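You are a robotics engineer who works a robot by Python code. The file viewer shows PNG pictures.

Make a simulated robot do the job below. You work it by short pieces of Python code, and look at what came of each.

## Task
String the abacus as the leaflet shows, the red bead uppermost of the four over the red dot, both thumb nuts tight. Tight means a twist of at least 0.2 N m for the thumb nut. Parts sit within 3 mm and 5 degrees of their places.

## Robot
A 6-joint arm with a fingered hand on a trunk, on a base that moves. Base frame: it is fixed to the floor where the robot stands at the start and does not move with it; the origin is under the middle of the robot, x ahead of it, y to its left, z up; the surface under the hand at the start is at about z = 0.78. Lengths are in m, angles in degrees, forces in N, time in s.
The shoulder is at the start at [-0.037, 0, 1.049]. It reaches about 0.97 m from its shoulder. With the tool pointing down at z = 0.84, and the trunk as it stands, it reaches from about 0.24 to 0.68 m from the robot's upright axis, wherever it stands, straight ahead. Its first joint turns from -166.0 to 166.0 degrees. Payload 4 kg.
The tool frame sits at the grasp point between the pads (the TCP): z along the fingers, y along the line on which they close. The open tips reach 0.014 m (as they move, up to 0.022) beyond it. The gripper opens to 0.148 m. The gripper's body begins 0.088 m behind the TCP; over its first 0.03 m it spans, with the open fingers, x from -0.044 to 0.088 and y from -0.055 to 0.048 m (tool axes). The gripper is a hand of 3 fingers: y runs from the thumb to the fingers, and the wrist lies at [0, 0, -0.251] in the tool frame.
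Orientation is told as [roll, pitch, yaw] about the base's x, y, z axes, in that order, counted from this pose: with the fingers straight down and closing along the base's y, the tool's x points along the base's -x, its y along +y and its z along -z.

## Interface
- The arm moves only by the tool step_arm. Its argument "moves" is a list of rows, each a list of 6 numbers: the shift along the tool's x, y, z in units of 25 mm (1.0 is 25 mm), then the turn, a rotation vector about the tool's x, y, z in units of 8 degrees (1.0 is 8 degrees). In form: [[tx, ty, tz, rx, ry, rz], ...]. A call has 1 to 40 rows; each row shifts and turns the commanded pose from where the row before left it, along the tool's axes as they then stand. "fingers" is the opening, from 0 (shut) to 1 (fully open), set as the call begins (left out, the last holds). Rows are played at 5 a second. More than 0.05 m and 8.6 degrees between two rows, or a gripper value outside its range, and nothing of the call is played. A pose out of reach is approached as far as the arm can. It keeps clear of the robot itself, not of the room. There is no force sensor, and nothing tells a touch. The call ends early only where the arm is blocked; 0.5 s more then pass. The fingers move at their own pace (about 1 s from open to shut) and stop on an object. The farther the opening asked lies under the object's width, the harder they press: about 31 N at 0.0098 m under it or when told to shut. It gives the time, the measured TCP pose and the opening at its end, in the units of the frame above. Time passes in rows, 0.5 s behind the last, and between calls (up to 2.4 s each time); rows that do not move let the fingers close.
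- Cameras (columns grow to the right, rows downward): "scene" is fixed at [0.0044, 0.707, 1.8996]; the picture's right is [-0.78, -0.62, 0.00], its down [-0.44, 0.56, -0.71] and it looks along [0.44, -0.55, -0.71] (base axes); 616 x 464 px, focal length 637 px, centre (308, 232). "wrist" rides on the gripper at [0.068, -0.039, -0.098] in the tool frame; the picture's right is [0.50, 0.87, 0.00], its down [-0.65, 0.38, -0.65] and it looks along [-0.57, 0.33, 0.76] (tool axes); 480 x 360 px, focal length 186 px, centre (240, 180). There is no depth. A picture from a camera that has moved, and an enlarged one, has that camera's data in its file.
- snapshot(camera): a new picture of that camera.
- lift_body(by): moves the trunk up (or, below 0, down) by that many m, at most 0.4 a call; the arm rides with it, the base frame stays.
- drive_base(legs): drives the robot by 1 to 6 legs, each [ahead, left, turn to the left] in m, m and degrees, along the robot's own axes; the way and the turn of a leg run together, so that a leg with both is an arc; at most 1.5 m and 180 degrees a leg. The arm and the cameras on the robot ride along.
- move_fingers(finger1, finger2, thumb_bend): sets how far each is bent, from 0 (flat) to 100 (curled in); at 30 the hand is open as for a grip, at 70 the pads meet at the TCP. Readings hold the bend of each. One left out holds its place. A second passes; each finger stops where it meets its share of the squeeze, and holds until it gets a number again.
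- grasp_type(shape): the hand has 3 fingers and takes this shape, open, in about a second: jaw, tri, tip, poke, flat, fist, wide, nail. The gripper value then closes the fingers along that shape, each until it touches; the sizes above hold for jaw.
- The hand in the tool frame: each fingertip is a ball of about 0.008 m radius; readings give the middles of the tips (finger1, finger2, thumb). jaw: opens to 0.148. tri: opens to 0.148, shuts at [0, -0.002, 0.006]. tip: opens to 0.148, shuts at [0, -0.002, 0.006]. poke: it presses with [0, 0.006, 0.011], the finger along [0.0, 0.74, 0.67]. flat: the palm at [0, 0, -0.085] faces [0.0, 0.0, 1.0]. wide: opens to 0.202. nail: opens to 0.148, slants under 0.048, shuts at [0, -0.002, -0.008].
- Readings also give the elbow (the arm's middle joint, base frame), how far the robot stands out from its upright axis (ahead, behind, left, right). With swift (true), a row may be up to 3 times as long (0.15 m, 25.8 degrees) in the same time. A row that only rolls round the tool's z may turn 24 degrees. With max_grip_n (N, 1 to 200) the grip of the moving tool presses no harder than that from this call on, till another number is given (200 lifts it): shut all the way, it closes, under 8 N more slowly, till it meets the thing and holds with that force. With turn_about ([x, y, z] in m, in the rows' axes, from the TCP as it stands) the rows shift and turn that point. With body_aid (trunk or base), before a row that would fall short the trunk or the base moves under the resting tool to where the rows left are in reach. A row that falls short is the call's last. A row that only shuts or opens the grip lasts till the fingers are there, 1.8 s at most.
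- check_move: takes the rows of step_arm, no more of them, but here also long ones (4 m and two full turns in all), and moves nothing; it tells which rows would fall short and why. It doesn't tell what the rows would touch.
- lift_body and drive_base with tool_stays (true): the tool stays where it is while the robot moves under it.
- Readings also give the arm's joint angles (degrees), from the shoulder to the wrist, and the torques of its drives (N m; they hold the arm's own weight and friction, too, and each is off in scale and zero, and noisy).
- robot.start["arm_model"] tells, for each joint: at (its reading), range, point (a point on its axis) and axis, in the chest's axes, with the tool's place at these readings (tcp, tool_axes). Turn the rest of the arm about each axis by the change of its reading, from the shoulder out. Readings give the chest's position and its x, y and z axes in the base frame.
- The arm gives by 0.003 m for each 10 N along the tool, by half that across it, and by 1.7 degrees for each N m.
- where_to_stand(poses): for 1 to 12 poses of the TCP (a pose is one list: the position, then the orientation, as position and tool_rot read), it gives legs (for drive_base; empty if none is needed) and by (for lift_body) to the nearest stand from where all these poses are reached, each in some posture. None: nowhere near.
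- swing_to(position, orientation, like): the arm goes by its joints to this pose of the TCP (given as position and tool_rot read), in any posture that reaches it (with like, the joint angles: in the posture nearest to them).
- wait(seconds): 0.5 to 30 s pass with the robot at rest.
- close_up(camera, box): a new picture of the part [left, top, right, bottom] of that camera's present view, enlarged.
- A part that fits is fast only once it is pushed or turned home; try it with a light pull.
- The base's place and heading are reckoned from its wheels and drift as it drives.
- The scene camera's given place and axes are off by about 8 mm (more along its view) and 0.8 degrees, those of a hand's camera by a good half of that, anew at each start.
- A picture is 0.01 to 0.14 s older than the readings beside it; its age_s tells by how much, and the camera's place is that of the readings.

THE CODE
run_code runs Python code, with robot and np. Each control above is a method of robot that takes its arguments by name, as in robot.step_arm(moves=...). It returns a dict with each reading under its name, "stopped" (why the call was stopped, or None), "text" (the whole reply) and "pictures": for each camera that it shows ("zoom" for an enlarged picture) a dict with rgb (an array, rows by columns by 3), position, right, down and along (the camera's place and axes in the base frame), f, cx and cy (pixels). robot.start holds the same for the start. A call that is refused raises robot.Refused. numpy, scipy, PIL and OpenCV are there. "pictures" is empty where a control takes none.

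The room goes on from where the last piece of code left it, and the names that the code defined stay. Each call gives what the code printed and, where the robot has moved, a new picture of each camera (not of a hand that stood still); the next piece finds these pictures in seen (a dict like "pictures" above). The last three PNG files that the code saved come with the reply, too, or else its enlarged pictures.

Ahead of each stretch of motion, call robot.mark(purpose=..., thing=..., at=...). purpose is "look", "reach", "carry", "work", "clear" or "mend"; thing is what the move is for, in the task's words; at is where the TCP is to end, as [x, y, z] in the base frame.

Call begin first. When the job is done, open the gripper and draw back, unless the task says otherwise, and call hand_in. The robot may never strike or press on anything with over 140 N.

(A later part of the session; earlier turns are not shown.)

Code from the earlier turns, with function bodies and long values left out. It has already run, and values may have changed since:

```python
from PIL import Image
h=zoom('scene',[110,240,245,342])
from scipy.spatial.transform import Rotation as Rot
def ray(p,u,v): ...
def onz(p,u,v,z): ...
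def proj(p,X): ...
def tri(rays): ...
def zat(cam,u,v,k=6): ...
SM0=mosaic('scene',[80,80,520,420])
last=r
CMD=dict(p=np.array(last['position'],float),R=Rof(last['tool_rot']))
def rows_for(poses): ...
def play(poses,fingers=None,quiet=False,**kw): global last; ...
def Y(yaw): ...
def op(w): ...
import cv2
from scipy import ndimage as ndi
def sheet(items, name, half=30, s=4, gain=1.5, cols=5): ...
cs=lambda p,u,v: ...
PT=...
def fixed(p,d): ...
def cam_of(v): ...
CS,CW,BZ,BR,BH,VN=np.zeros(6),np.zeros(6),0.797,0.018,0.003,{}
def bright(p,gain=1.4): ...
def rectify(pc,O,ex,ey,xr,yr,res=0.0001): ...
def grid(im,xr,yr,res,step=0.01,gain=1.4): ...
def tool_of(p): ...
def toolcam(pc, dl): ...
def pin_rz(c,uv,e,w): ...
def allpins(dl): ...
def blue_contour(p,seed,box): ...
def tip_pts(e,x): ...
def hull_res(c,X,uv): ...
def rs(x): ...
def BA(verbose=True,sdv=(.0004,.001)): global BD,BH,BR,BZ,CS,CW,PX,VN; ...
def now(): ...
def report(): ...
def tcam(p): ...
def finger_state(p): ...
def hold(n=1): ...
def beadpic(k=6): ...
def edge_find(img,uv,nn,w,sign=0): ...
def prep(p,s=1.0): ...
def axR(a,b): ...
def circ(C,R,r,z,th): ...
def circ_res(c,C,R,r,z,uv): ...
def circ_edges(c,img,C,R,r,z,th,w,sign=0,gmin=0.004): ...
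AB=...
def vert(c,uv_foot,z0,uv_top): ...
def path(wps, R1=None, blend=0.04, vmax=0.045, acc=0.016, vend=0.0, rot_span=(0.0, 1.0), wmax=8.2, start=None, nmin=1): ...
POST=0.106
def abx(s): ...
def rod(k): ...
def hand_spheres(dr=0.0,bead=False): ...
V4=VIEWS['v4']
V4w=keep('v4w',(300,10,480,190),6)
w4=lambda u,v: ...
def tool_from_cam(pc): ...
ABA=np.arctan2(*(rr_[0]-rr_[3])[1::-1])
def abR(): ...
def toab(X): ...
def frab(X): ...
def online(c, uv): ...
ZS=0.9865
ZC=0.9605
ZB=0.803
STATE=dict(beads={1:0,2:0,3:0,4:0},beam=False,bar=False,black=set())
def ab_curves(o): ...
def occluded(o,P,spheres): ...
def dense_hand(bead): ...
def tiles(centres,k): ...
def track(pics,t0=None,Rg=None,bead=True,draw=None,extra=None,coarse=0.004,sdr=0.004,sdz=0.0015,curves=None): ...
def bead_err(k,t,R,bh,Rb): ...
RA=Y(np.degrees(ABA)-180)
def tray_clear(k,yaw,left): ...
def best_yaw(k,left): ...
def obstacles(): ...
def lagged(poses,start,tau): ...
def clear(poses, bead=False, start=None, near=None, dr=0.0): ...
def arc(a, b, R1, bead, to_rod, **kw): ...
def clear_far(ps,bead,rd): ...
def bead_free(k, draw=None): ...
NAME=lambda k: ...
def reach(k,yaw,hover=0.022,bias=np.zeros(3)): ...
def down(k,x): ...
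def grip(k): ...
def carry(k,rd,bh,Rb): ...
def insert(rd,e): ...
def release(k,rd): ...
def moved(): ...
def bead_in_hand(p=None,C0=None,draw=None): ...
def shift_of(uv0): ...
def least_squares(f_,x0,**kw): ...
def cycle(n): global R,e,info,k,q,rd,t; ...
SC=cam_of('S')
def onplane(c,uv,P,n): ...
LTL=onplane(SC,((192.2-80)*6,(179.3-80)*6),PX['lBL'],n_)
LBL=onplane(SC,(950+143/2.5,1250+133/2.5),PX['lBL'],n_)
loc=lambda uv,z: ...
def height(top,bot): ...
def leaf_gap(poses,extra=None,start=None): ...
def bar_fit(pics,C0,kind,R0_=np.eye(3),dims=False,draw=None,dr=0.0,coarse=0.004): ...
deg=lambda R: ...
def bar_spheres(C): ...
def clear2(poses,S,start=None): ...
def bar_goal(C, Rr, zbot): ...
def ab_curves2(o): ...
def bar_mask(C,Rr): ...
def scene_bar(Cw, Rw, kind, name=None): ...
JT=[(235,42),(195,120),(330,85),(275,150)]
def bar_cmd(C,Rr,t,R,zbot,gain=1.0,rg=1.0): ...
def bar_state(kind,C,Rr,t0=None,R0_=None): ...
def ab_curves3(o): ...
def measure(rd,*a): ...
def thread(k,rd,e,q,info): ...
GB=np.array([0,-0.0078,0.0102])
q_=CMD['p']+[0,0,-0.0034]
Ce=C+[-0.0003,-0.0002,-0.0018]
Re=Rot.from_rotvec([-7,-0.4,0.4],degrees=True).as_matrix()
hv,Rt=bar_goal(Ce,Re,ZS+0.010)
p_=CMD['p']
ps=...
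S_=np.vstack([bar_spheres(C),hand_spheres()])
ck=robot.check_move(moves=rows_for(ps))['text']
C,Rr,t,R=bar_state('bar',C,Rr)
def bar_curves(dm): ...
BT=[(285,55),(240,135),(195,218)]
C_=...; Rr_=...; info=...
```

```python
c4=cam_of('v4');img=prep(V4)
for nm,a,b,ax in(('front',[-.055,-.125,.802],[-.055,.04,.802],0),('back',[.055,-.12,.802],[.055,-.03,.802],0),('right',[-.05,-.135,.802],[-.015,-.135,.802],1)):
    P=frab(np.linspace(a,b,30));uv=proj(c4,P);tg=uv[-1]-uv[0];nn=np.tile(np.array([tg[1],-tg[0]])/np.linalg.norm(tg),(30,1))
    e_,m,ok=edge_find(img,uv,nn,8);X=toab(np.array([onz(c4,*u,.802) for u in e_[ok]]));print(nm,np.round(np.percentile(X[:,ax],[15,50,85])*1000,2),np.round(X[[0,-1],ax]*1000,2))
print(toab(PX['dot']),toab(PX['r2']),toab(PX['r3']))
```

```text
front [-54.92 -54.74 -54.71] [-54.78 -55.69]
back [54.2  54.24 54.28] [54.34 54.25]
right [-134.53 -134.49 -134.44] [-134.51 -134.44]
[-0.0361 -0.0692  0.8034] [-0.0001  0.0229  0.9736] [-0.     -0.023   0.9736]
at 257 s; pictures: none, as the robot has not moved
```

```python
def joint(kind,C,Rr,t,R,name='b.png'):
    # tool pose from wrist edges (abacus, nuts, leaflet corner) and the bar's holes in the scene view
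    pics=tiles(JT+[(345,160)],4);cs_=[tcam(p) for p in pics];ims=[prep(p) for p in pics];A=abR()
    H=np.vstack([dense_hand(False),bar_mask(C,Rr)])
    sr=scene_bar(t+R@C,R@Rr,kind,name);tg={xh:proj(SC,t+R@(C+Rr@[xh/1000,0,-.007])+SC['right']*v[0]/1000+SC['down']*v[1]/1000) for xh,v in sr.items()}
    o=toab(t+R@cs_[0]['position']);P,T,K=ab_curves3(o);P[K=='base',0]-=0.00005;P,T=frab(P),T@A.T
    for dv in(PX['lBR']-PX['lBL'],LTL-LBL):
        dv=dv/np.linalg.norm(dv);P=np.vstack([P,[PX['lBL']+dv*a for a in np.linspace(.003,.012,5)]]);T=np.vstack([T,[dv]*5]);K=np.r_[K,['leaf']*5]
    vis=~occluded(cs_[0]['position'],(P-t)@R,H)&(K!='leaf');P,T,K=P[vis],T[vis],K[vis];x=np.zeros(6)
    pose=lambda x:(t+x[:3],Rot.from_rotvec(x[3:]).as_matrix()@R)
    for w in(5,3,2.5):
        t_,R_=pose(x);obs=[]
        for c,im in zip(cs_,ims):
            uv=proj(c,(P-t_)@R_);g_=proj(c,(P+T*1e-4-t_)@R_)-uv;nn=np.stack([g_[:,1],-g_[:,0]],1);nn/=np.linalg.norm(nn,axis=1,keepdims=True)
            I=np.nonzero((uv[:,0]>9)&(uv[:,1]>9)&(uv[:,0]<471)&(uv[:,1]<351))[0]
            if len(I)==0: obs.append((I,uv[I],nn[I]));continue
            e_,m,ok=edge_find(im,uv[I],nn[I],w);ok&=m>.008;obs.append((I[ok],e_[ok],nn[I][ok]))
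        def rs(x):
            t_,R_=pose(x)
            return np.concatenate([((proj(c,(P[I]-t_)@R_)-e_)*nn).sum(1)/1.5 for c,(I,e_,nn) in zip(cs_,obs)]+[(proj(SC,t_+R_@(C+Rr@[xh/1000,0,-.007]))-u)/0.4 for xh,u in tg.items()]+[(t_-CMD['p'])/.0015,Rot.from_matrix(R_@CMD['R'].T).as_rotvec()/.004])
        s=least_squares(rs,x,x_scale=[.001]*3+[.005]*3,loss='soft_l1');x=s.x
    sd=np.sqrt(np.diag(np.linalg.inv(s.jac.T@s.jac)));n=2*len(tg)+6
    return (*pose(x),dict(sd=np.round(sd[:3]*1000,2),wrist=round(float(np.median(np.abs(s.fun[:-n]))*1.5),2),scene=round(float(np.abs(s.fun[-n:-6]).max()*.4),2) if tg else None,holes=len(tg)))
def bar_state(kind,C,Rr):
    C,Rr,i1=bar_fit(tiles(BT,4),C,kind,R0_=Rr,dr=-0.006,coarse=0.003,draw='c.png')
    t,R,i2=track(tiles(JT,4),bead=False,extra=bar_mask(C,Rr),curves=ab_curves3,sdr=0.003)
    t,R,i3=joint(kind,C,Rr,t,R)
    Cw,Rw=t+R@C,R@Rr;ca=toab(Cw);er=deg(abR().T@Rw@RA.T@abR())
    print('in hand',np.round(C*1000,1),deg(Rr),'med',i1['med'],'| tool-cmd',np.round((t-CMD['p'])*1000,1),deg(R@CMD['R'].T),i3,last['bend'])
    print('bar vs abacus: back,left mm',np.round(ca[:2]*1000,2),'underside z',round(ca[2]-.007,4),'turn about back,left,up',er,'end holes',[np.round((toab(Cw+Rw@[s_,0,.007])-[0,s_,ZS])*1000,1) for s_ in(.106,-.106)])
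    return C,Rr,t,R
C,Rr,t,R=bar_state('bar',C_,Rr_)
p1,R1=bar_cmd(C,Rr,t,R,ZS+0.0045)
ps=path([(CMD['p']+p1)/2+[0,0,.003],p1],R1,blend=0.003,acc=0.003,wmax=2.0)
robot.mark(purpose='carry',thing='dark top bar onto the studs',at=list(map(float,p1-[0,0,0.03])))
play(ps)
C,Rr,t,R=bar_state('bar',C,Rr)
```

```text
in hand [  2.9 -11.3   9.1] [-3.3  -3.71 -3.38] med 0.27 | tool-cmd [-0.4  0.3 -1.2] [ 0.11 -0.38  0.05] {'sd': array([0.15, 0.18, 0.27]), 'wrist': 0.3, 'scene': 0.2, 'holes': 6} [69.0, 71.0, 58.0]
bar vs abacus: back,left mm [-3.35  4.18] underside z 0.9924 turn about back,left,up [-2.97  3.29  4.03] end holes [array([-11.3,   3.4,   0.7]), array([ 3.9,  4.2, 11.2])]
t 257.8 rows 4 pos [0.4932, 0.0711, 1.0064] [-3.9, 3.4, -96.1] err mm [-0.3 -1.7 -1. ] [-0.07  0.12 -0.05] open 0.031 stopped None
in hand [  3.  -11.3   9.1] [-3.51 -5.84 -3.71] med 0.23 | tool-cmd [-1.3  0.5 -0.6] [-0.31  0.11  0.34] {'sd': array([0.14, 0.18, 0.26]), 'wrist': 0.36, 'scene': 0.15, 'holes': 6} [69.0, 71.0, 58.0]
bar vs abacus: back,left mm [-1.05  0.19] underside z 0.9917 turn about back,left,up [-2.55  0.33  0.69] end holes [array([-2.4, -0.2,  0.5]), array([ 0.2, -0. ,  9.9])]
at 258 s; pictures: scene, wrist, c.png, b.png
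```

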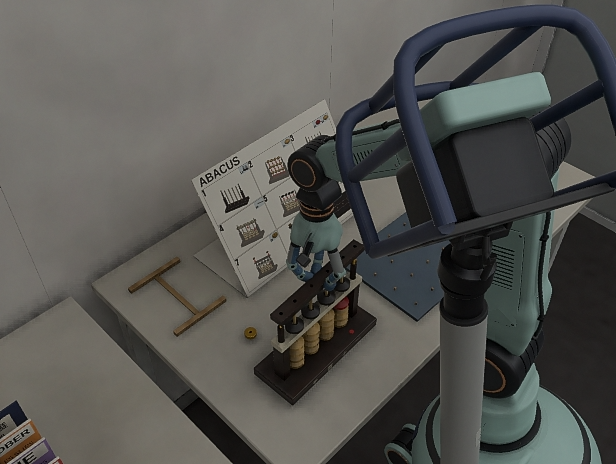

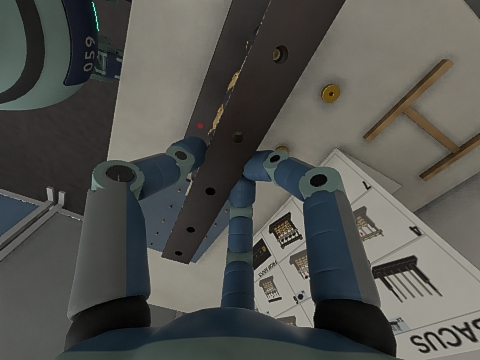

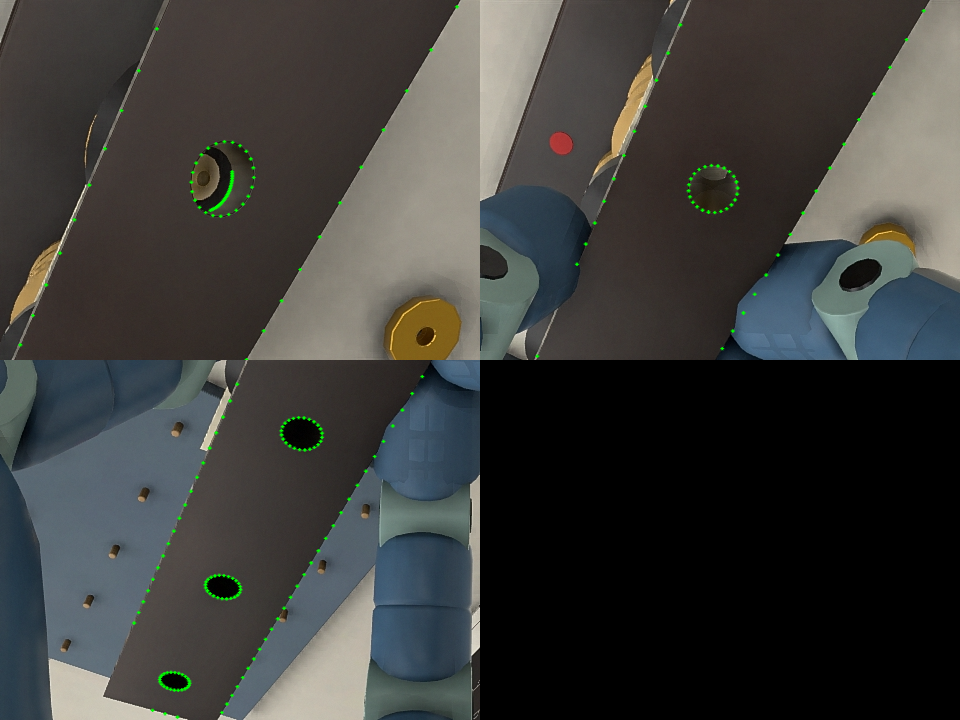

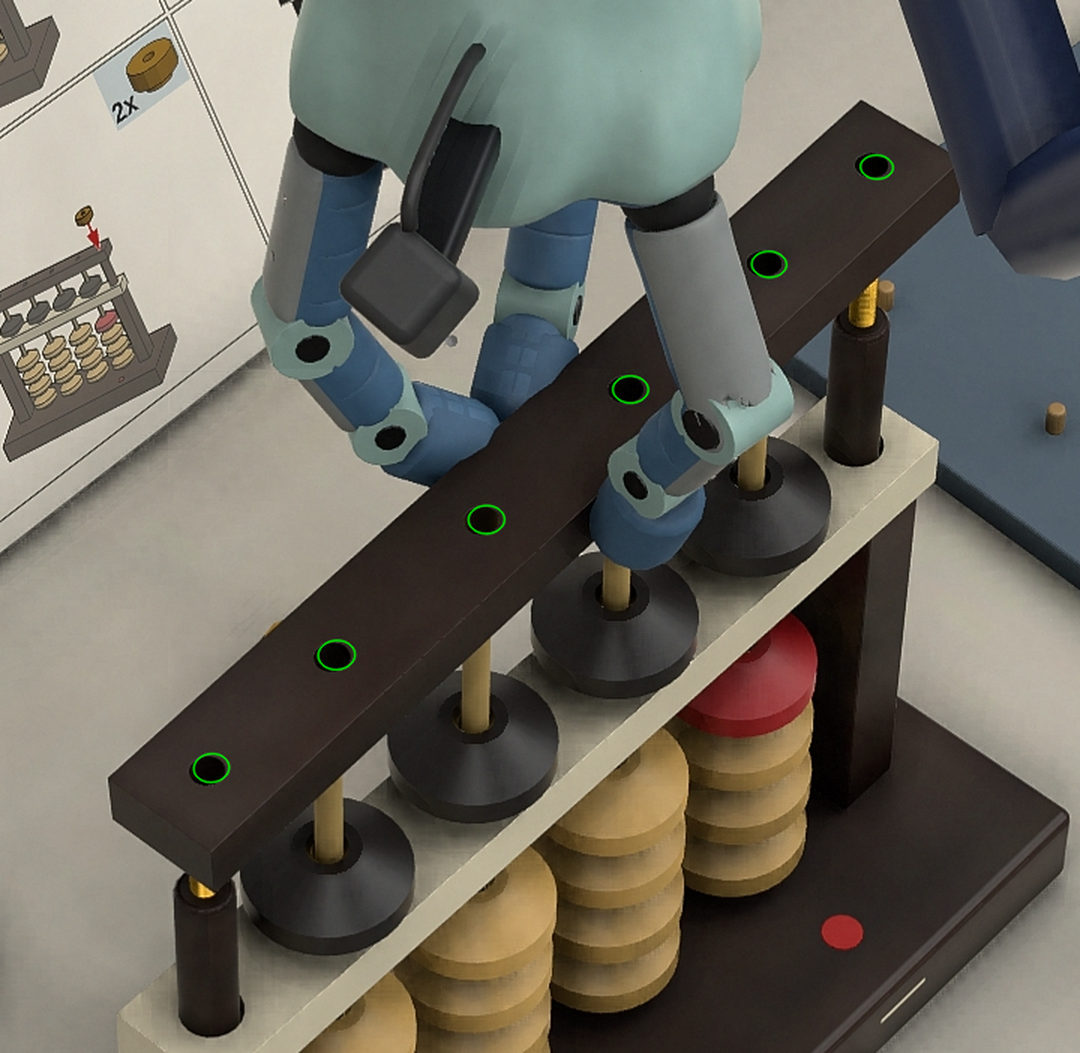

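```python
p1,R1=bar_cmd(C,Rr,t,R,ZS+0.003,gain=0.9)
play(path([p1],R1,acc=0.002,wmax=1.0))
C,Rr,t,R=bar_state('bar',C,Rr);print(moved())
```

```text
t 258.5 rows 3 pos [0.4941, 0.0713, 1.0038] [-3.5, 5.7, -96.5] err mm [-0.3 -0.8 -1.3] [-0.36 -0.1   0.21] open 0.0315 stopped None
in hand [  3.1 -11.5   9. ] [-3.71 -5.8  -4.05] med 0.23 | tool-cmd [-0.6  0.2 -1.2] [-0.37 -0.18  0.15] {'sd': array([0.15, 0.18, 0.27]), 'wrist': 0.31, 'scene': 0.32, 'holes': 6} [69.0, 71.0, 58.0]
bar vs abacus: back,left mm [ 0.52 -0.09] underside z 0.9889 turn about back,left,up [ 0.01 -0.5   0.14] end holes [array([ 0.3, -0.1,  2.4]), array([ 0.8, -0.1,  2.4])]
[(0, 0, 1.0), (0, 0, 0.99), (0, 0, 1.0), (0, 0, 0.99)]
at 259 s; pictures: scene, wrist, c.png, b.png
```

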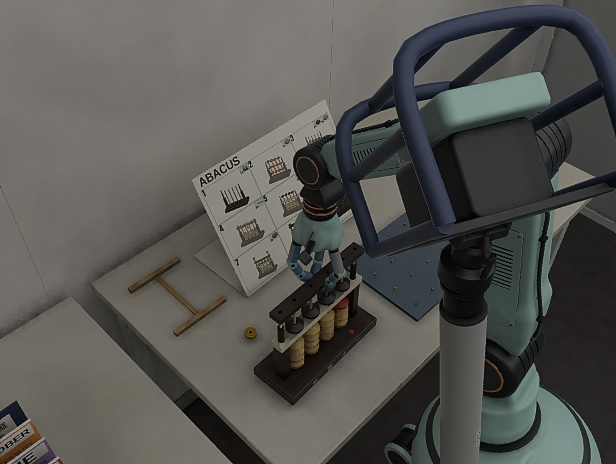

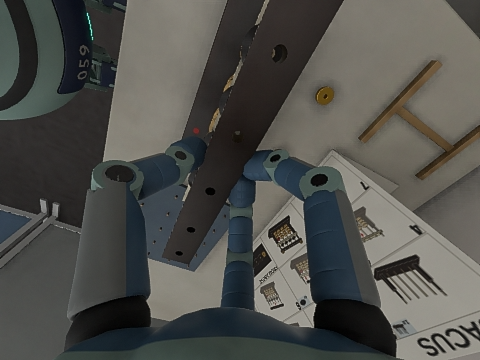

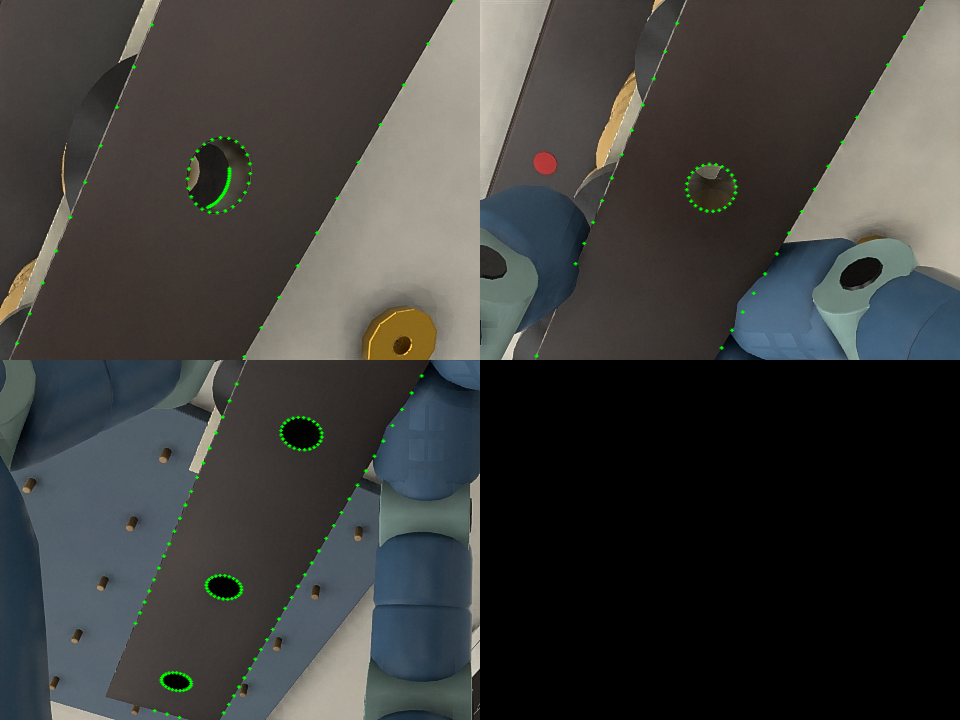

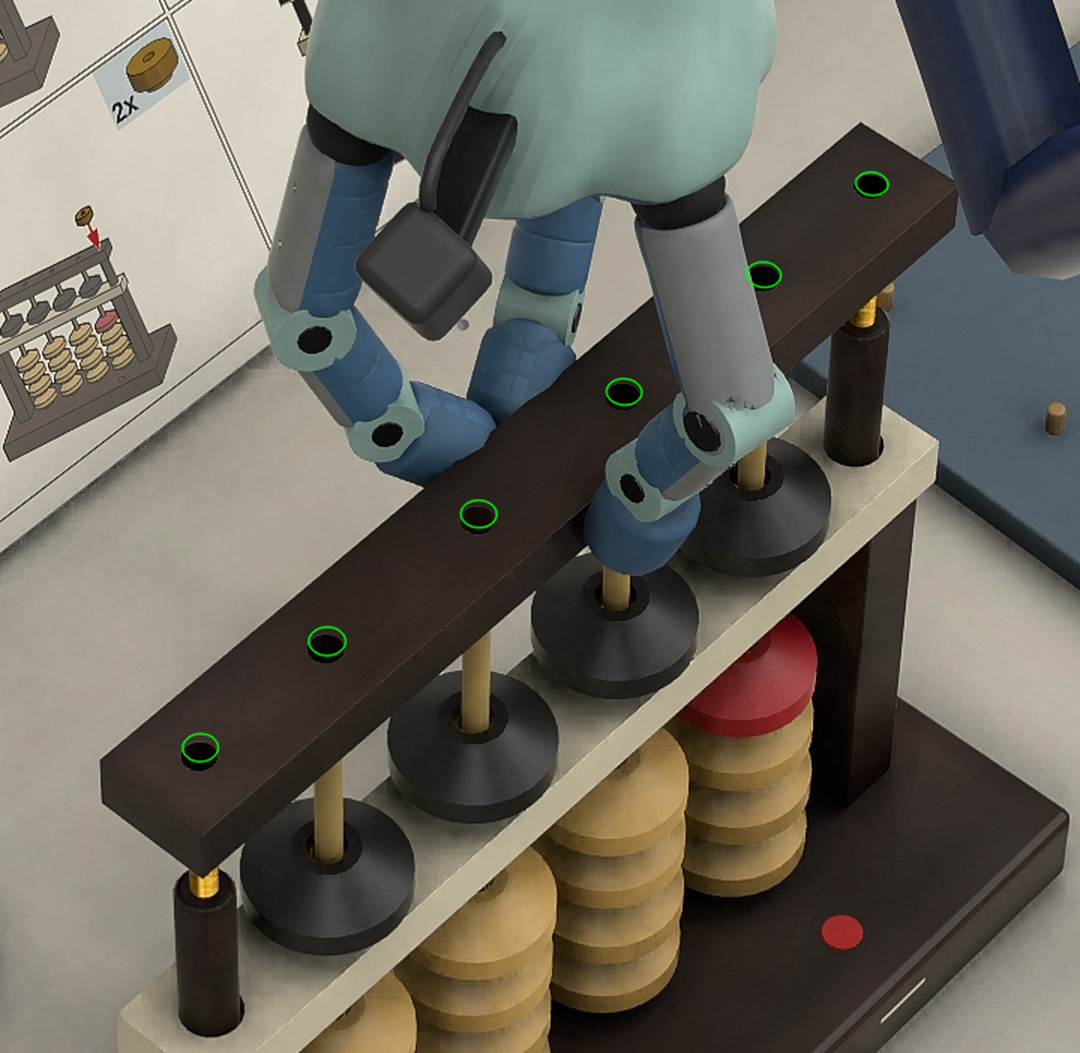

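```python
p1,R1=bar_cmd(C,Rr,t,R,ZS-0.008,gain=0.9,rg=0.8)
z0=CMD['p'][2];play([(np.r_[p1[:2],z0-0.0008],R1),(np.r_[p1[:2],z0-0.0035],R1),(np.r_[p1[:2],z0-0.007],R1),(p1,R1)])
C,Rr,t,R=bar_state('bar',C,Rr);print(moved(),last['joint torques'])
```

```text
t 259.8 rows 4 pos [0.4942, 0.0719, 0.9932] [-3.8, 6.1, -96.5] err mm [ 0.3 -0.3 -1.4] [ 0.06 -0.25  0.35] open 0.0315 stopped None
in hand [  3.1 -11.6   9. ] [-3.65 -5.99 -4.05] med 0.2 | tool-cmd [-0.9 -0.3 -1.2] [ 0.08 -0.26  0.29] {'sd': array([0.15, 0.18, 0.28]), 'wrist': 0.33, 'scene': 0.39, 'holes': 6} [69.0, 71.0, 58.0]
bar vs abacus: back,left mm [-0.29 -0.48] underside z 0.9786 turn about back,left,up [ 0.26 -0.1   0.18] end holes [array([-0.6, -0.5, -7.4]), array([ 0.1, -0.4, -8.4])]
[(0, 0, 1.0), (0, 0, 0.99), (0, 0, 1.0), (0, 0, 0.99)] [-1.11, -9.52, -0.11, -5.86, 0.05, 0.04, 0.0]
at 260 s; pictures: scene, wrist, c.png, b.png
```

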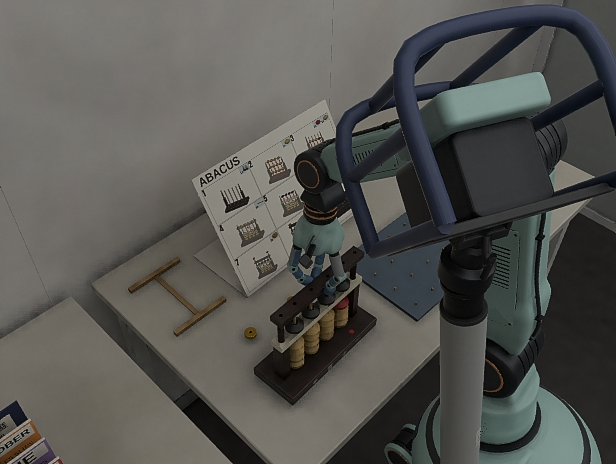

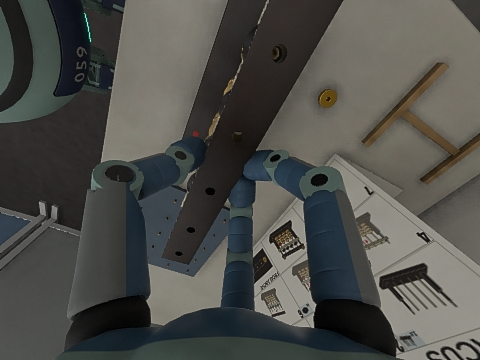

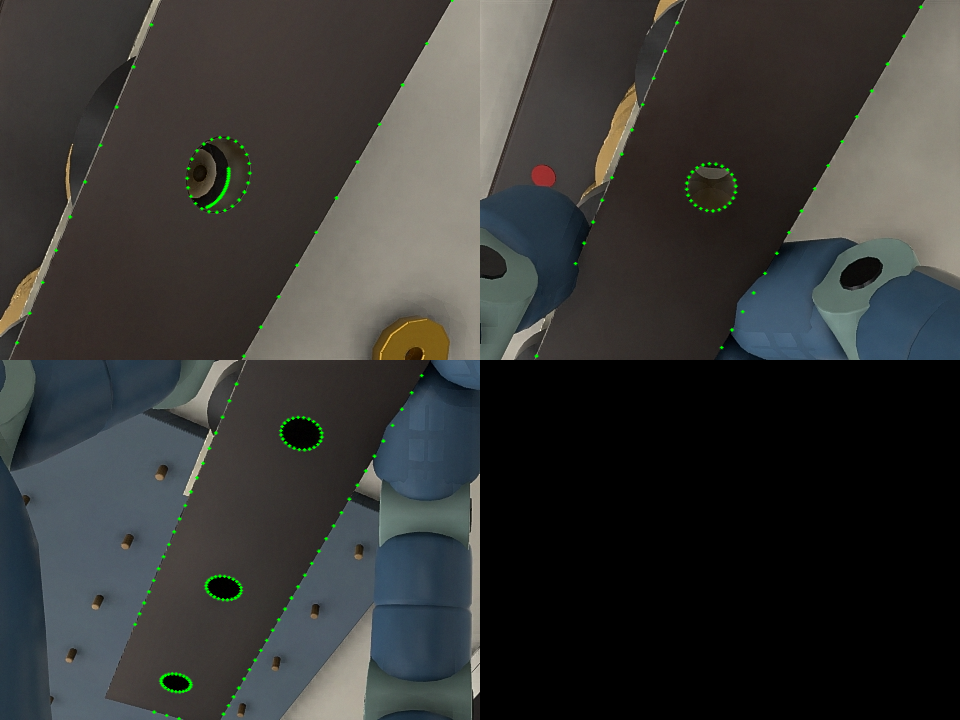

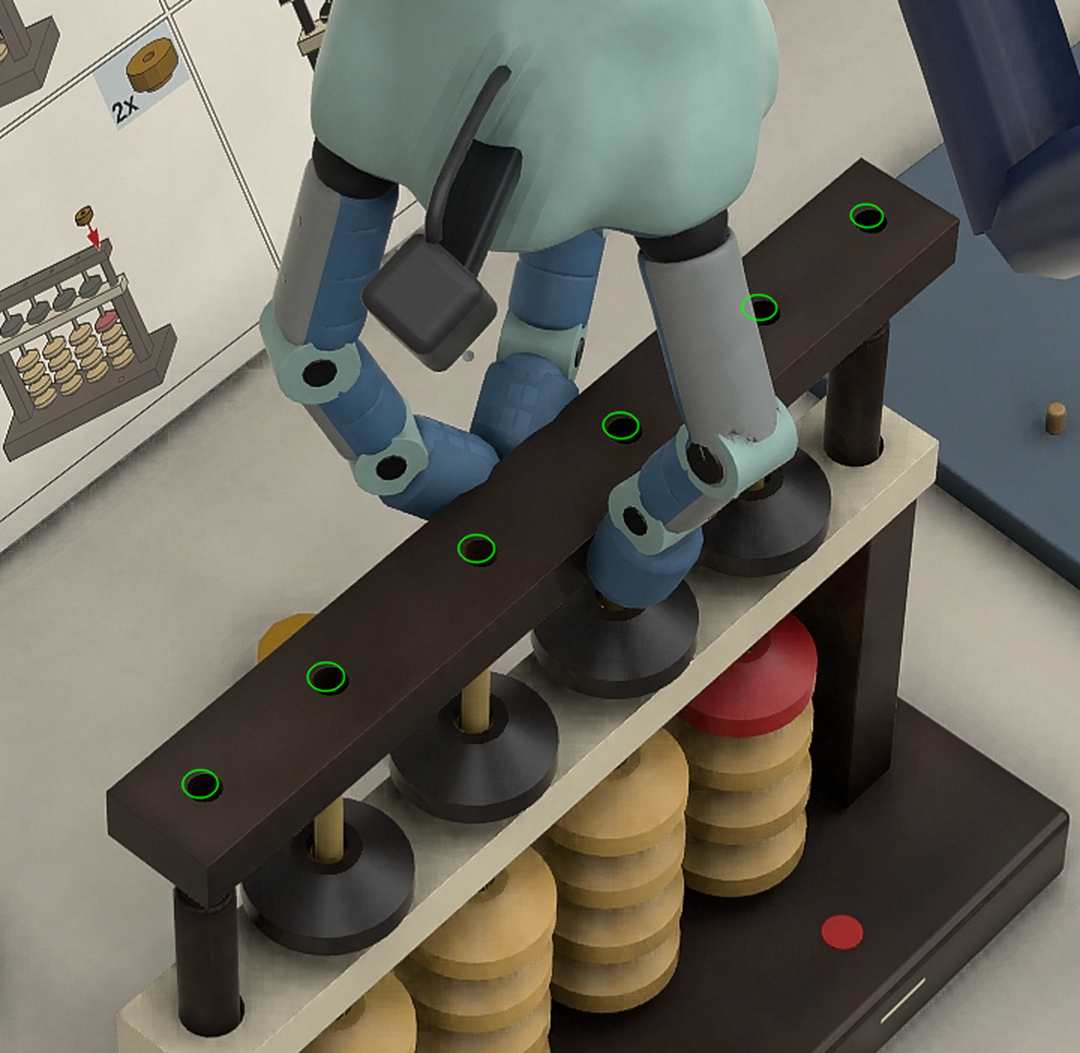

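```python
p1,R1=bar_cmd(C,Rr,t,R,ZC-0.0003,gain=0.6,rg=0.3)
play(path([p1],R1,acc=0.004,vmax=0.006));STATE['bar']=True
C,Rr,t,R=bar_state('bar',C,Rr);print(moved(),last['joint torques'])
```

```text
t 261.1 rows 5 pos [0.4949, 0.0727, 0.9743] [-3.8, 6.1, -96.5] err mm [ 0.8  0.2 -1.9] [ 0.14 -0.28  0.4 ] open 0.0319 stopped None
in hand [  3.2 -11.6   8.8] [-3.7  -6.39 -3.85] med 0.24 | tool-cmd [-0.4  0.4 -0.6] [ 0.21 -0.35  0.34] {'sd': array([0.14, 0.17, 0.25]), 'wrist': 0.17, 'scene': 0.48, 'holes': 6} [69.0, 71.0, 58.0]
bar vs abacus: back,left mm [0.35 0.53] underside z 0.9609 turn about back,left,up [-0.09 -0.18 -0.02] end holes [array([  0.4,   0.5, -25.7]), array([  0.3,   0.5, -25.4])]
[(0, 0, 1.0), (0, 0, 0.99), (0, 0, 1.0), (0, 0, 0.99)] [0.27, -8.89, -0.08, -4.46, -0.09, 0.23, -0.08]
at 261 s; pictures: scene, wrist, c.png, b.png
```

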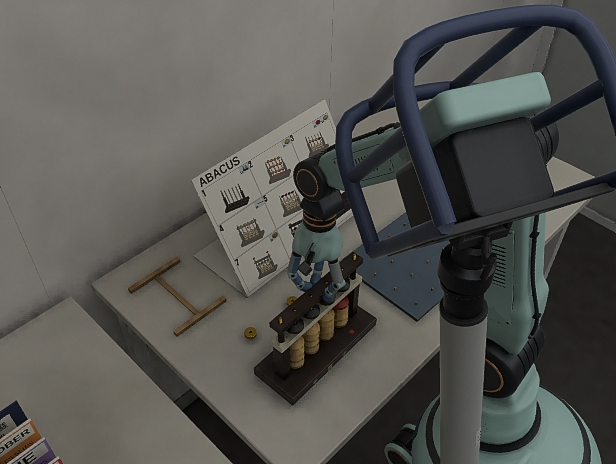

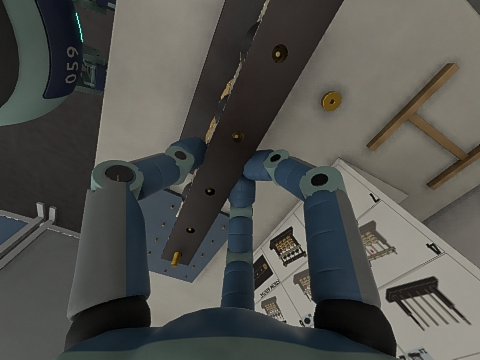

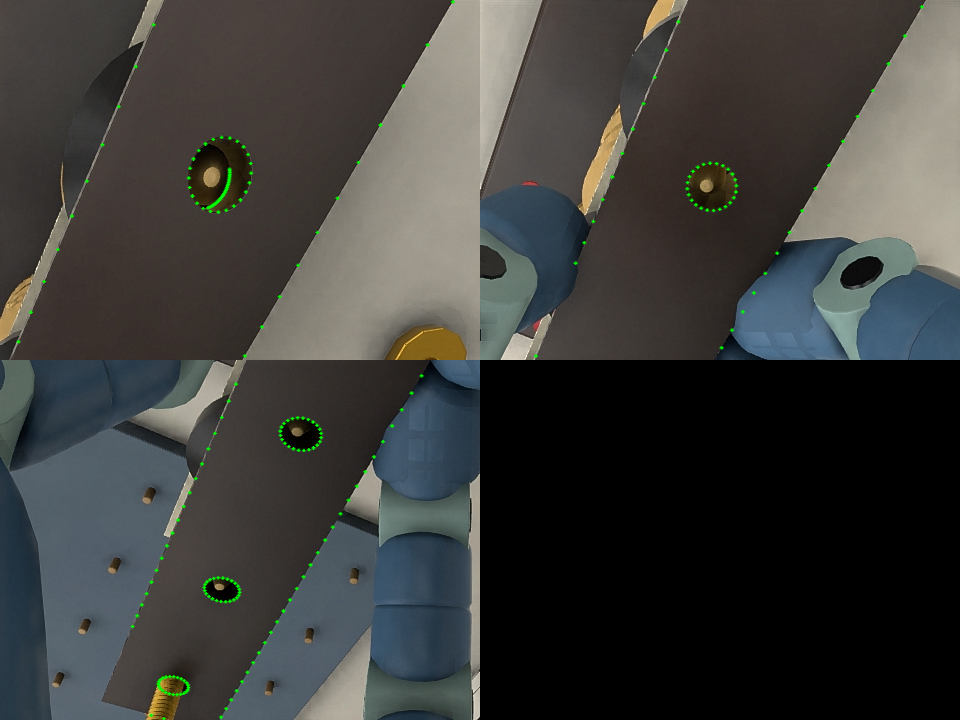

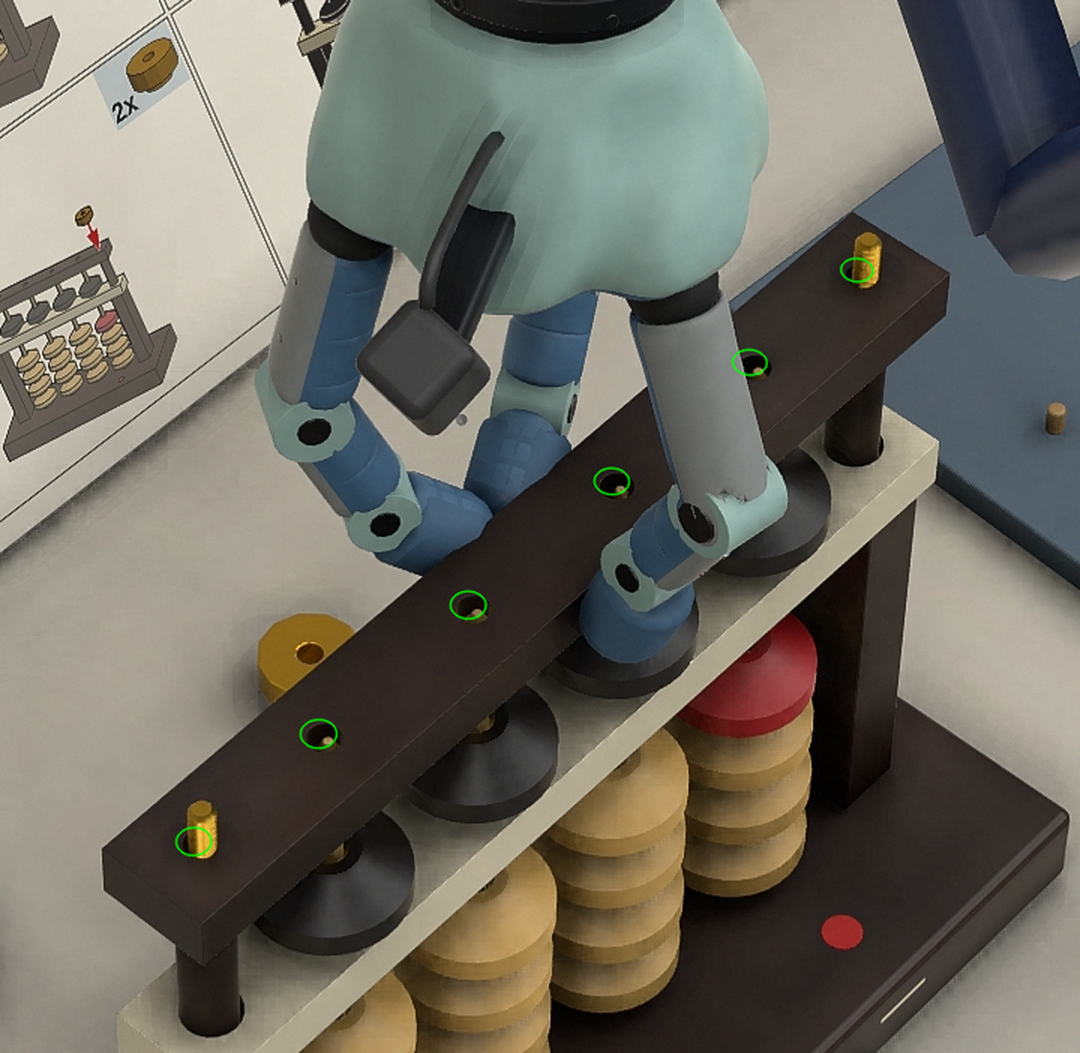

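```python
c4=cam_of('v4')
pairs={'rail bottom near':(cs(h,1062,560),w4(534,551)),'rail top':(cs(h,1062,528),w4(545,556))}
# nut outline fit: 12-gon top and bottom edges in the scene picture and the wrist picture
for nm in('nutL','nutR'):
    X=PX[nm];ims=[]
    for c in (SC,fixed(V4w,CW+VN['v4'])):
        ims.append(grid(rectify(c,np.r_[X[:2],0.7905],np.array([1.,0,0]),np.array([0,-1.,0]),(-.025,.025),(-.025,.025),0.0001),(-.025,.025),(-.025,.025),0.0001,step=0.005))
    if nm=='nutL': top=np.hstack(ims)
    else: Image.fromarray(np.vstack([top,np.hstack(ims)])).save('a.png')
sheet([(SM0,*cs(h,612,882),'S rail'),(SM0,*cs(h,1062,560),'S rail2'),(V4w,534,551,'w rail2'),(SM0,*cs(h,758,146),'S foot'),(SM0,950+135/2.5,1250+146/2.5,'S foot2'),(V4w,360,616,'w leaf')],'b.png',half=40,s=4,cols=3,gain=1.8)
o,dd=ray(SC,*PT['nutL']['S']);print(dd)
Image.fromarray(bright(zat('wrist',331,101,10))).resize((960,720),Image.LANCZOS).save('c.png')
```

```text
[ 0.4395 -0.4049 -0.8018]
at 261 s; pictures: a.png, b.png, c.png
```

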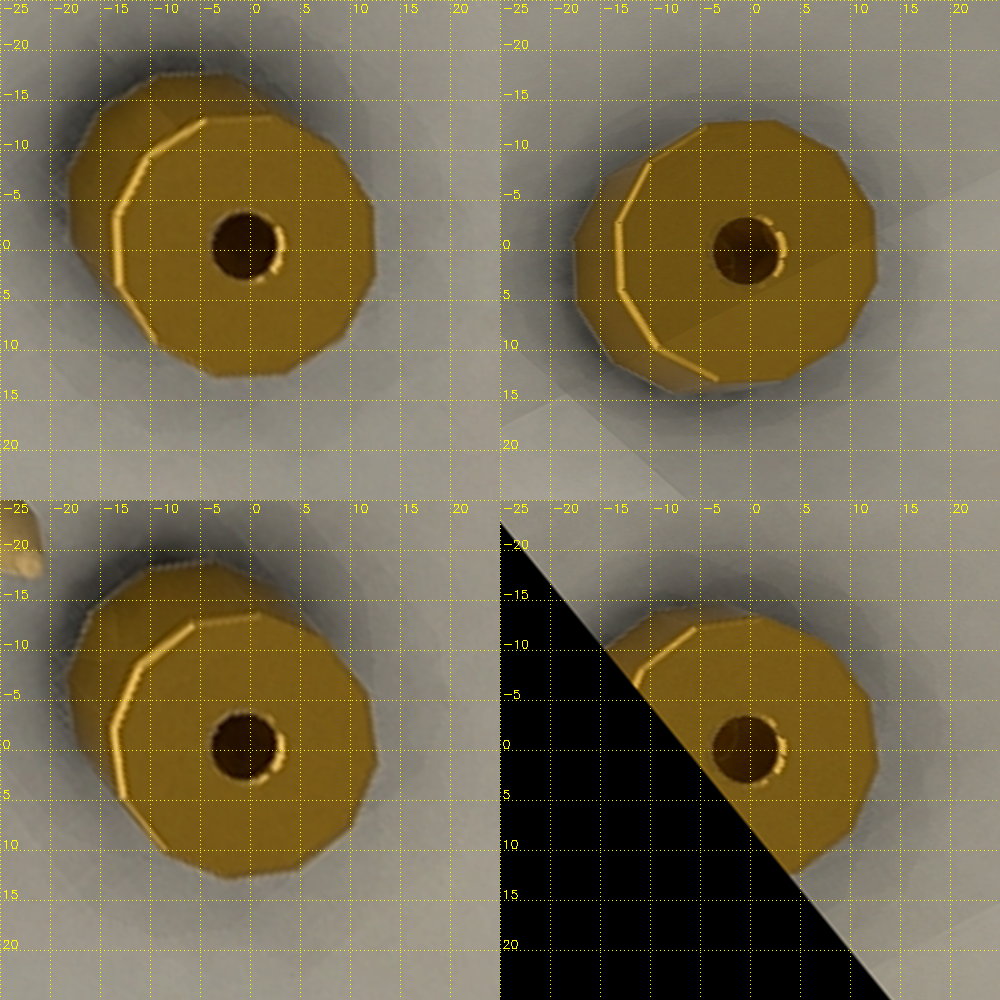

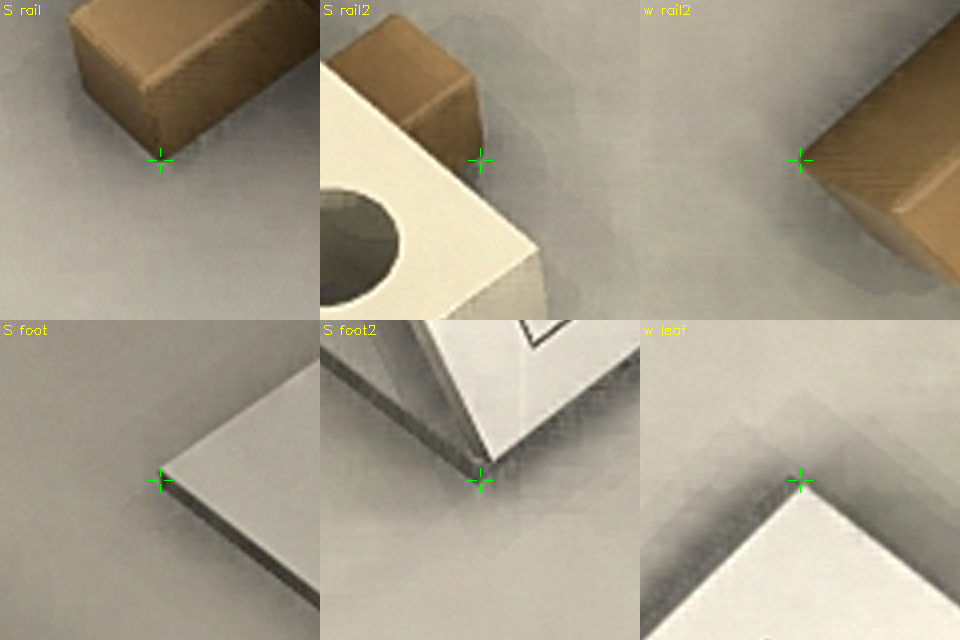

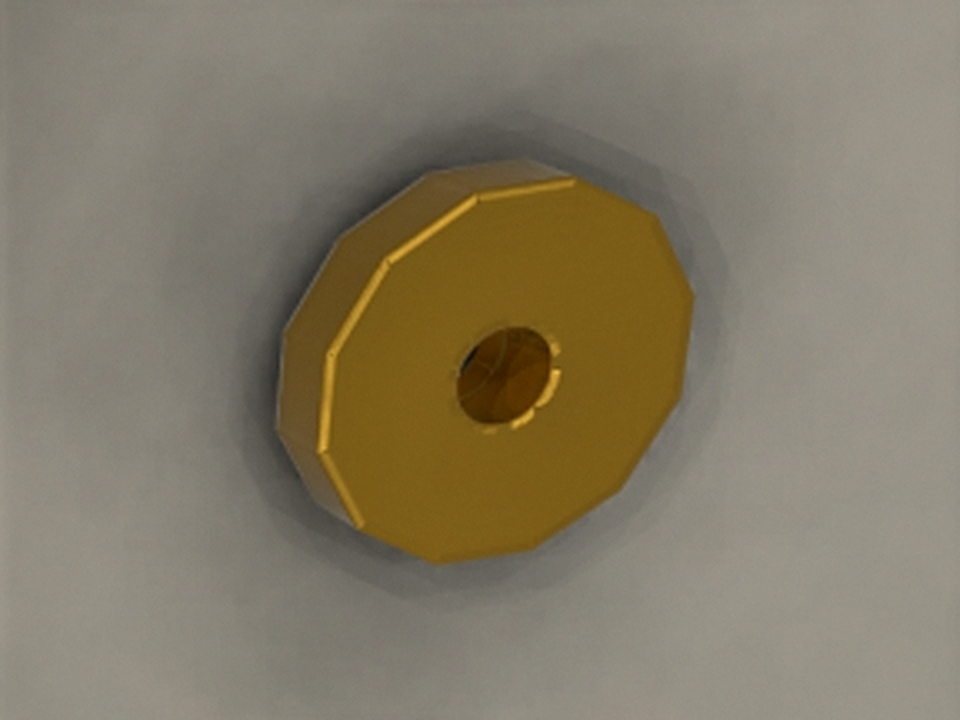

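```python
cw4=fixed(V4w,CW+VN['v4'])
u,v=cs(h,1062,560)
print(tri([ray(SC,u+.5,v-1.5),ray(cw4,533.7,551)]))
print(tri([ray(SC,u-1.8,v-20.5),ray(cw4,534+(897-800)/4,551+(211-160)/4)]))
# vertical edges: rail end and base corner
u,v=cs(h,612,882);P=onz(SC,u-3,v-17.5,0.789);o,dd=ray(SC,u+.2,v);print('rail bottom',(o+dd*((P-o)[:2]@dd[:2])/(dd[:2]@dd[:2]))[2])
for z0 in(.777,.779,.781): print(z0,toab(onz(SC,*AB['bFLb'],z0)))
print(last['joint angles'])
```

```text
(array([0.7211, 0.1074, 0.777 ]), [np.float64(0.00013775228422862208), np.float64(0.00013775228422858562)])
(array([0.7208, 0.1076, 0.7885]), [np.float64(0.00010756375203759015), np.float64(0.00010756375203774295)])
rail bottom 0.7786479668530242
0.777 [-0.0526  0.1322  0.777 ]
0.779 [-0.0534  0.133   0.779 ]
0.781 [-0.0542  0.1339  0.781 ]
[-0.6, -4.8, 0.0, 124.6, 8.1, 53.1, 2.1]
at 261 s; pictures: none, as the robot has not moved
```

```python
p=zat('wrist',331,101,6);c=tcam(p);cw_=dict(c);cw_.update(position=t+R@c['position'],right=R@c['right'],down=R@c['down'],along=R@c['along'])
X=PX['nutL'];o=cw_['position'];dv=(X-o);print('horizontal/vertical',np.linalg.norm(dv[:2])/-dv[2],dv)
ex=np.r_[dv[:2]/np.linalg.norm(dv[:2]),0];ey=np.cross(ex,[0,0,1.])
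im=rectify(cw_,np.r_[X[:2],0.790],ex,ey,(-.006,.006),(-.006,.006),0.000015)
Image.fromarray(grid(im,(-.006,.006),(-.006,.006),0.000015,step=0.001,gain=3.0)).save('a.png')
```

```text
horizontal/vertical 0.49758885627070965 [ 0.1455  0.003  -0.2926]
at 261 s; pictures: a.png
```

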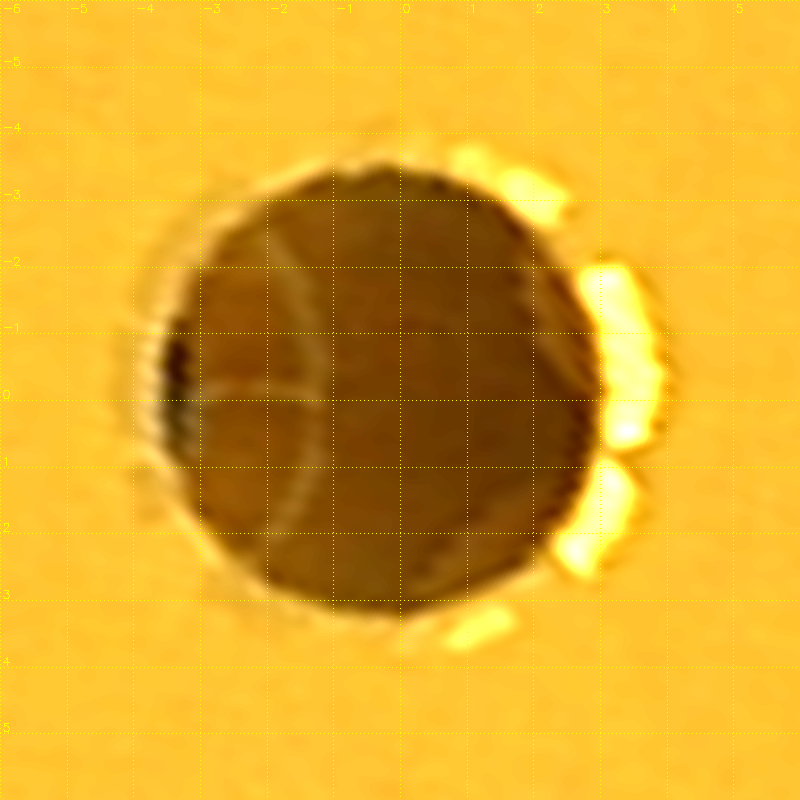

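```python
robot.mark(purpose='clear',thing='dark top bar',at=list(map(float,CMD['p'])))
play(hold(),fingers=op(0.060));print(last['bend'],last['fingertips'])
ZBAR=ZC+0.014
_obs=obstacles
def obstacles():
    O=[(abx(s),ZS+(0.002),.003 ,'stud') for s in(POST,-POST)]
    O+=[(abx(s),ZBAR,.0142,'bar') for s in np.linspace(-.11,.11,34)]+[(abx(s),0.94,.0187,'beads') for s in(-.069,-.023,.023,.069)]
    O+=[(abx(s)+np.array([np.sin(ABA),-np.cos(ABA)])*q_,ZB,.02,'base') for s in np.linspace(-.115,.115,12) for q_ in(-.035,.035)]
    return O+[(abx(s),ZBAR+.013+dz,.0135,'nut') for s,dz in NUTON]
NUTON=[]
NT={'L':np.r_[PX['nutL'][:2],0.7903],'R':np.r_[PX['nutR'][:2],0.7903]};GN=np.array([0,0,0.0062]) # nut's top face in the tool frame
RN=Y(32.5);tgt=NT['L']-RN@GN;p_=CMD['p']
ps=path([p_+[0,0,0.055],[0.60,0.135,1.02],tgt+[0,0,0.10],tgt+[0,0,0.025]],RN,blend=[(0.022,0.04),0.05,0.04],rot_span=(0.12,0.92),acc=(0.012,0.012))
S_=hand_spheres(0.006);print(len(ps),clear(ps,near=p_,dr=0.006),clear2(ps[3:],S_,start=ps[2]),leaf_gap(ps));ck=robot.check_move(moves=rows_for(ps))['text'];print(ck.split('\n')[0])
```

```text
t 262.4 rows 1 pos [0.4948, 0.0719, 0.9732] [-3.8, 6.1, -96.5] err mm [ 0.7 -0.6 -3. ] [ 0.14 -0.28  0.4 ] open 0.0605 stopped None
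[54.0, 54.0, 53.0] [[0.0326, 0.0187, 0.0059], [-0.0326, 0.0194, 0.0054], [-0.0007, -0.0382, 0.0066]]
28 (0.0211, 'bar', 0.16, array([0.497, 0.074, 1.014])) (0.0034, 'bar', 0.16, array([0.494, 0.072, 0.985])) (0.0589, 16, array([0.614, 0.142, 0.822]))
every row is in reach
at 262 s; pictures: scene, wrist
```

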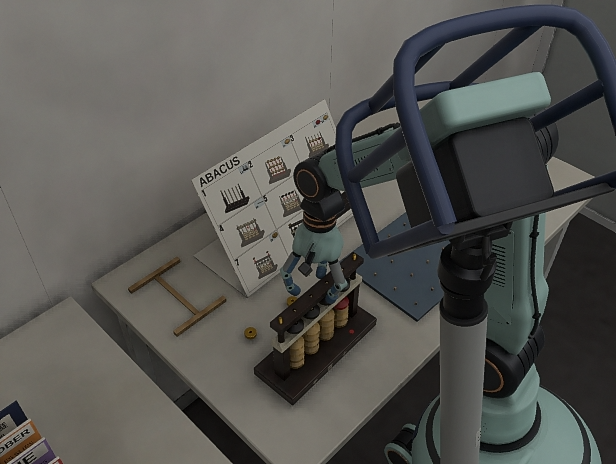

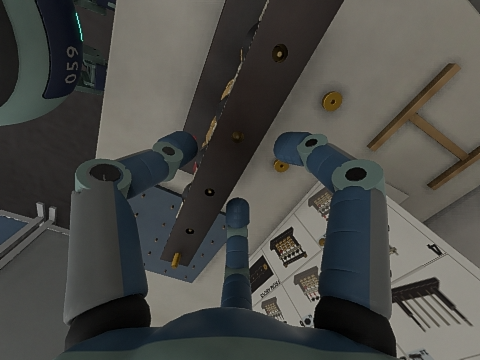

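```python
ps=path([p_+[0,0,0.055],[0.60,0.135,1.02],tgt+[0,0,0.10],tgt+[0,0,0.025]],RN,blend=[(0.022,0.04),0.05,0.04],rot_span=(0.09,0.99),acc=(0.012,0.012))
print(len(ps),clear(ps,near=p_,dr=0.006));assert clear(ps,near=p_,dr=0.006)[0]>0.012
robot.mark(purpose='reach',thing='left thumb nut',at=list(map(float,tgt)))
play(ps)
def nut_curves(o,rot):
    # nut frame: origin on the top face, z down; o: camera in that frame
    P=[];T=[];K=[]
    for a in np.linspace(0,2*np.pi,28,endpoint=False): P.append([.00332*np.cos(a),.00332*np.sin(a),.0003]);T.append([-np.sin(a),np.cos(a),0]);K.append('hole')
    for j in range(12):
        a=rot+j*np.pi/6;n=np.array([np.cos(a),np.sin(a),0]);tg=np.array([-n[1],n[0],0]);fc=(o-n*.013)@n/np.linalg.norm(o[:2])
        if abs(fc)<0.12: continue
        for u in np.linspace(-.0026,.0026,7):
            if fc<0: P.append(n*.0128+tg*u+[0,0,.0002]);T.append(tg);K.append('far')
            else:
                P.append(n*.0129+tg*u+[0,0,.0087]);T.append(tg);K.append('near')
    return np.array(P),np.array(T),np.array(K)
def nut_fit(C0,rot0=0.0,R0_=np.eye(3),draw=None,coarse=0.003,tilt_sd=0.1,dr=-0.006,p=None):
    uv=proj(tcam(dict(f=186.,cx=240,cy=180)),C0);p=p or zat('wrist',uv[0],uv[1]-3,6);c=tcam(p);im=prep(p);imb=prep(p,2.0);gx,gy=np.gradient(imb,axis=1),np.gradient(imb,axis=0)
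    x_=p['rgb'].astype(np.float32);blue=ndi.binary_dilation(ndi.binary_opening((x_[...,2]-x_[...,0])>12,iterations=2),iterations=5)
    def pose(x): return C0+x[:3],Rot.from_rotvec(x[3:6]).as_matrix()@R0_
    def mod(x):
        C,R=pose(x);P,T,K=nut_curves(R.T@(c['position']-C),rot0);return P,T,K
    def pr(x,P,T):
        C,R=pose(x);uv=proj(c,C+P@R.T);tg=proj(c,C+(P+T*1e-4)@R.T)-uv;nn=np.stack([tg[:,1],-tg[:,0]],1);return uv,nn/np.linalg.norm(nn,axis=1,keepdims=True)
    def okp(uv,m):
        ok=(uv[:,0]>m)&(uv[:,1]>m)&(uv[:,0]<480-m)&(uv[:,1]<360-m);u=np.clip(uv.astype(int),0,[479,359]);return ok&~blue[u[:,1],u[:,0]]
    best=(-1,np.zeros(6))
    if coarse:
        gr=np.arange(-coarse,coarse+1e-6,.00025)
        for yw in np.radians(np.arange(-15,15,3)):
            x=np.r_[0,0,0,0,0,yw];P,T,K=mod(x);nn=pr(x,P,T)[1];C,R=pose(x);W=C+P@R.T;wt=np.where(K=='hole',2.,1.)
            for dx in gr:
                for dy in gr:
                    uv=proj(c,W+[dx,dy,0]);ok=okp(uv,2);u=uv[ok].astype(int)
                    sc=(wt[ok]*np.minimum(np.linalg.norm(gx[u[:,1],u[:,0]]*nn[ok,:1]+gy[u[:,1],u[:,0]]*nn[ok,1:],axis=1),0.12)).sum()
                    if sc>best[0]: best=(sc,np.r_[dx,dy,0,0,0,yw])
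    x=best[1]
    for w in(9,6,4,3,2.5):
        P,T,K=mod(x);uv,nn=pr(x,P,T);I=np.nonzero(okp(uv,w+3))[0];e_,m,ok=edge_find(im,uv[I],nn[I],w);ok&=m>.01;I,e_,nn=I[ok],e_[ok],nn[I][ok]
        s=least_squares(lambda x:np.r_[((pr(x,P[I],T[I])[0]-e_)*nn).sum(1),x[:3]/.003,x[3:5]/tilt_sd,x[5]/1],x,x_scale=[.001]*3+[.02]*3,loss='cauchy');x=s.x
    r=s.fun[:-6];sd=np.sqrt(np.diag(np.linalg.inv(s.jac.T@s.jac)))
    if draw:
        o_=cv2.resize(bright(p,1.6),None,fx=2,fy=2,interpolation=cv2.INTER_CUBIC)
        for u,v in pr(x,P,T)[0]: cv2.circle(o_,(int((2*u-.5)*16),int((2*v-.5)*16)),24,(0,255,0),-1,cv2.LINE_AA,4)
        Image.fromarray(o_).save(draw)
    return (*pose(x),dict(n={str(k):int(((np.abs(r)<1.5)&(K[I]==k)).sum()) for k in np.unique(K)},med=round(float(np.median(np.abs(r))),2),sd=np.round(np.r_[sd[:3]*1000,np.degrees(sd[3:])],2)))
Cn,Rn,info=nut_fit(GN+[0,0,0.025],draw='a.png',tilt_sd=0.004);print(Cn,deg(Rn),info)
print('free tilt',[ (a,deg(b)) for a,b,_ in [nut_fit(GN+[0,0,0.025])]])
```

```text
22 (0.0207, 'bar', 0.16, array([0.496, 0.074, 1.011]))
t 267.2 rows 22 pos [0.6145, 0.1394, 0.8196] [-0.1, 0.0, 32.7] err mm [ 0.4 -2.4 -1.9] [-0.08 -0.05  0.2 ] open 0.0602 stopped None
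[0.0007 0.0006 0.0283] [0.01 0.49 0.46] {'n': {'far': 49, 'hole': 28, 'near': 27}, 'med': 0.22, 'sd': array([0.1 , 0.06, 0.2 , 0.21, 0.51, 0.64])}
free tilt [(array([0.0008, 0.0006, 0.0282]), array([-0.01,  0.93,  0.29]))]
at 267 s; pictures: scene, wrist, a.png
```

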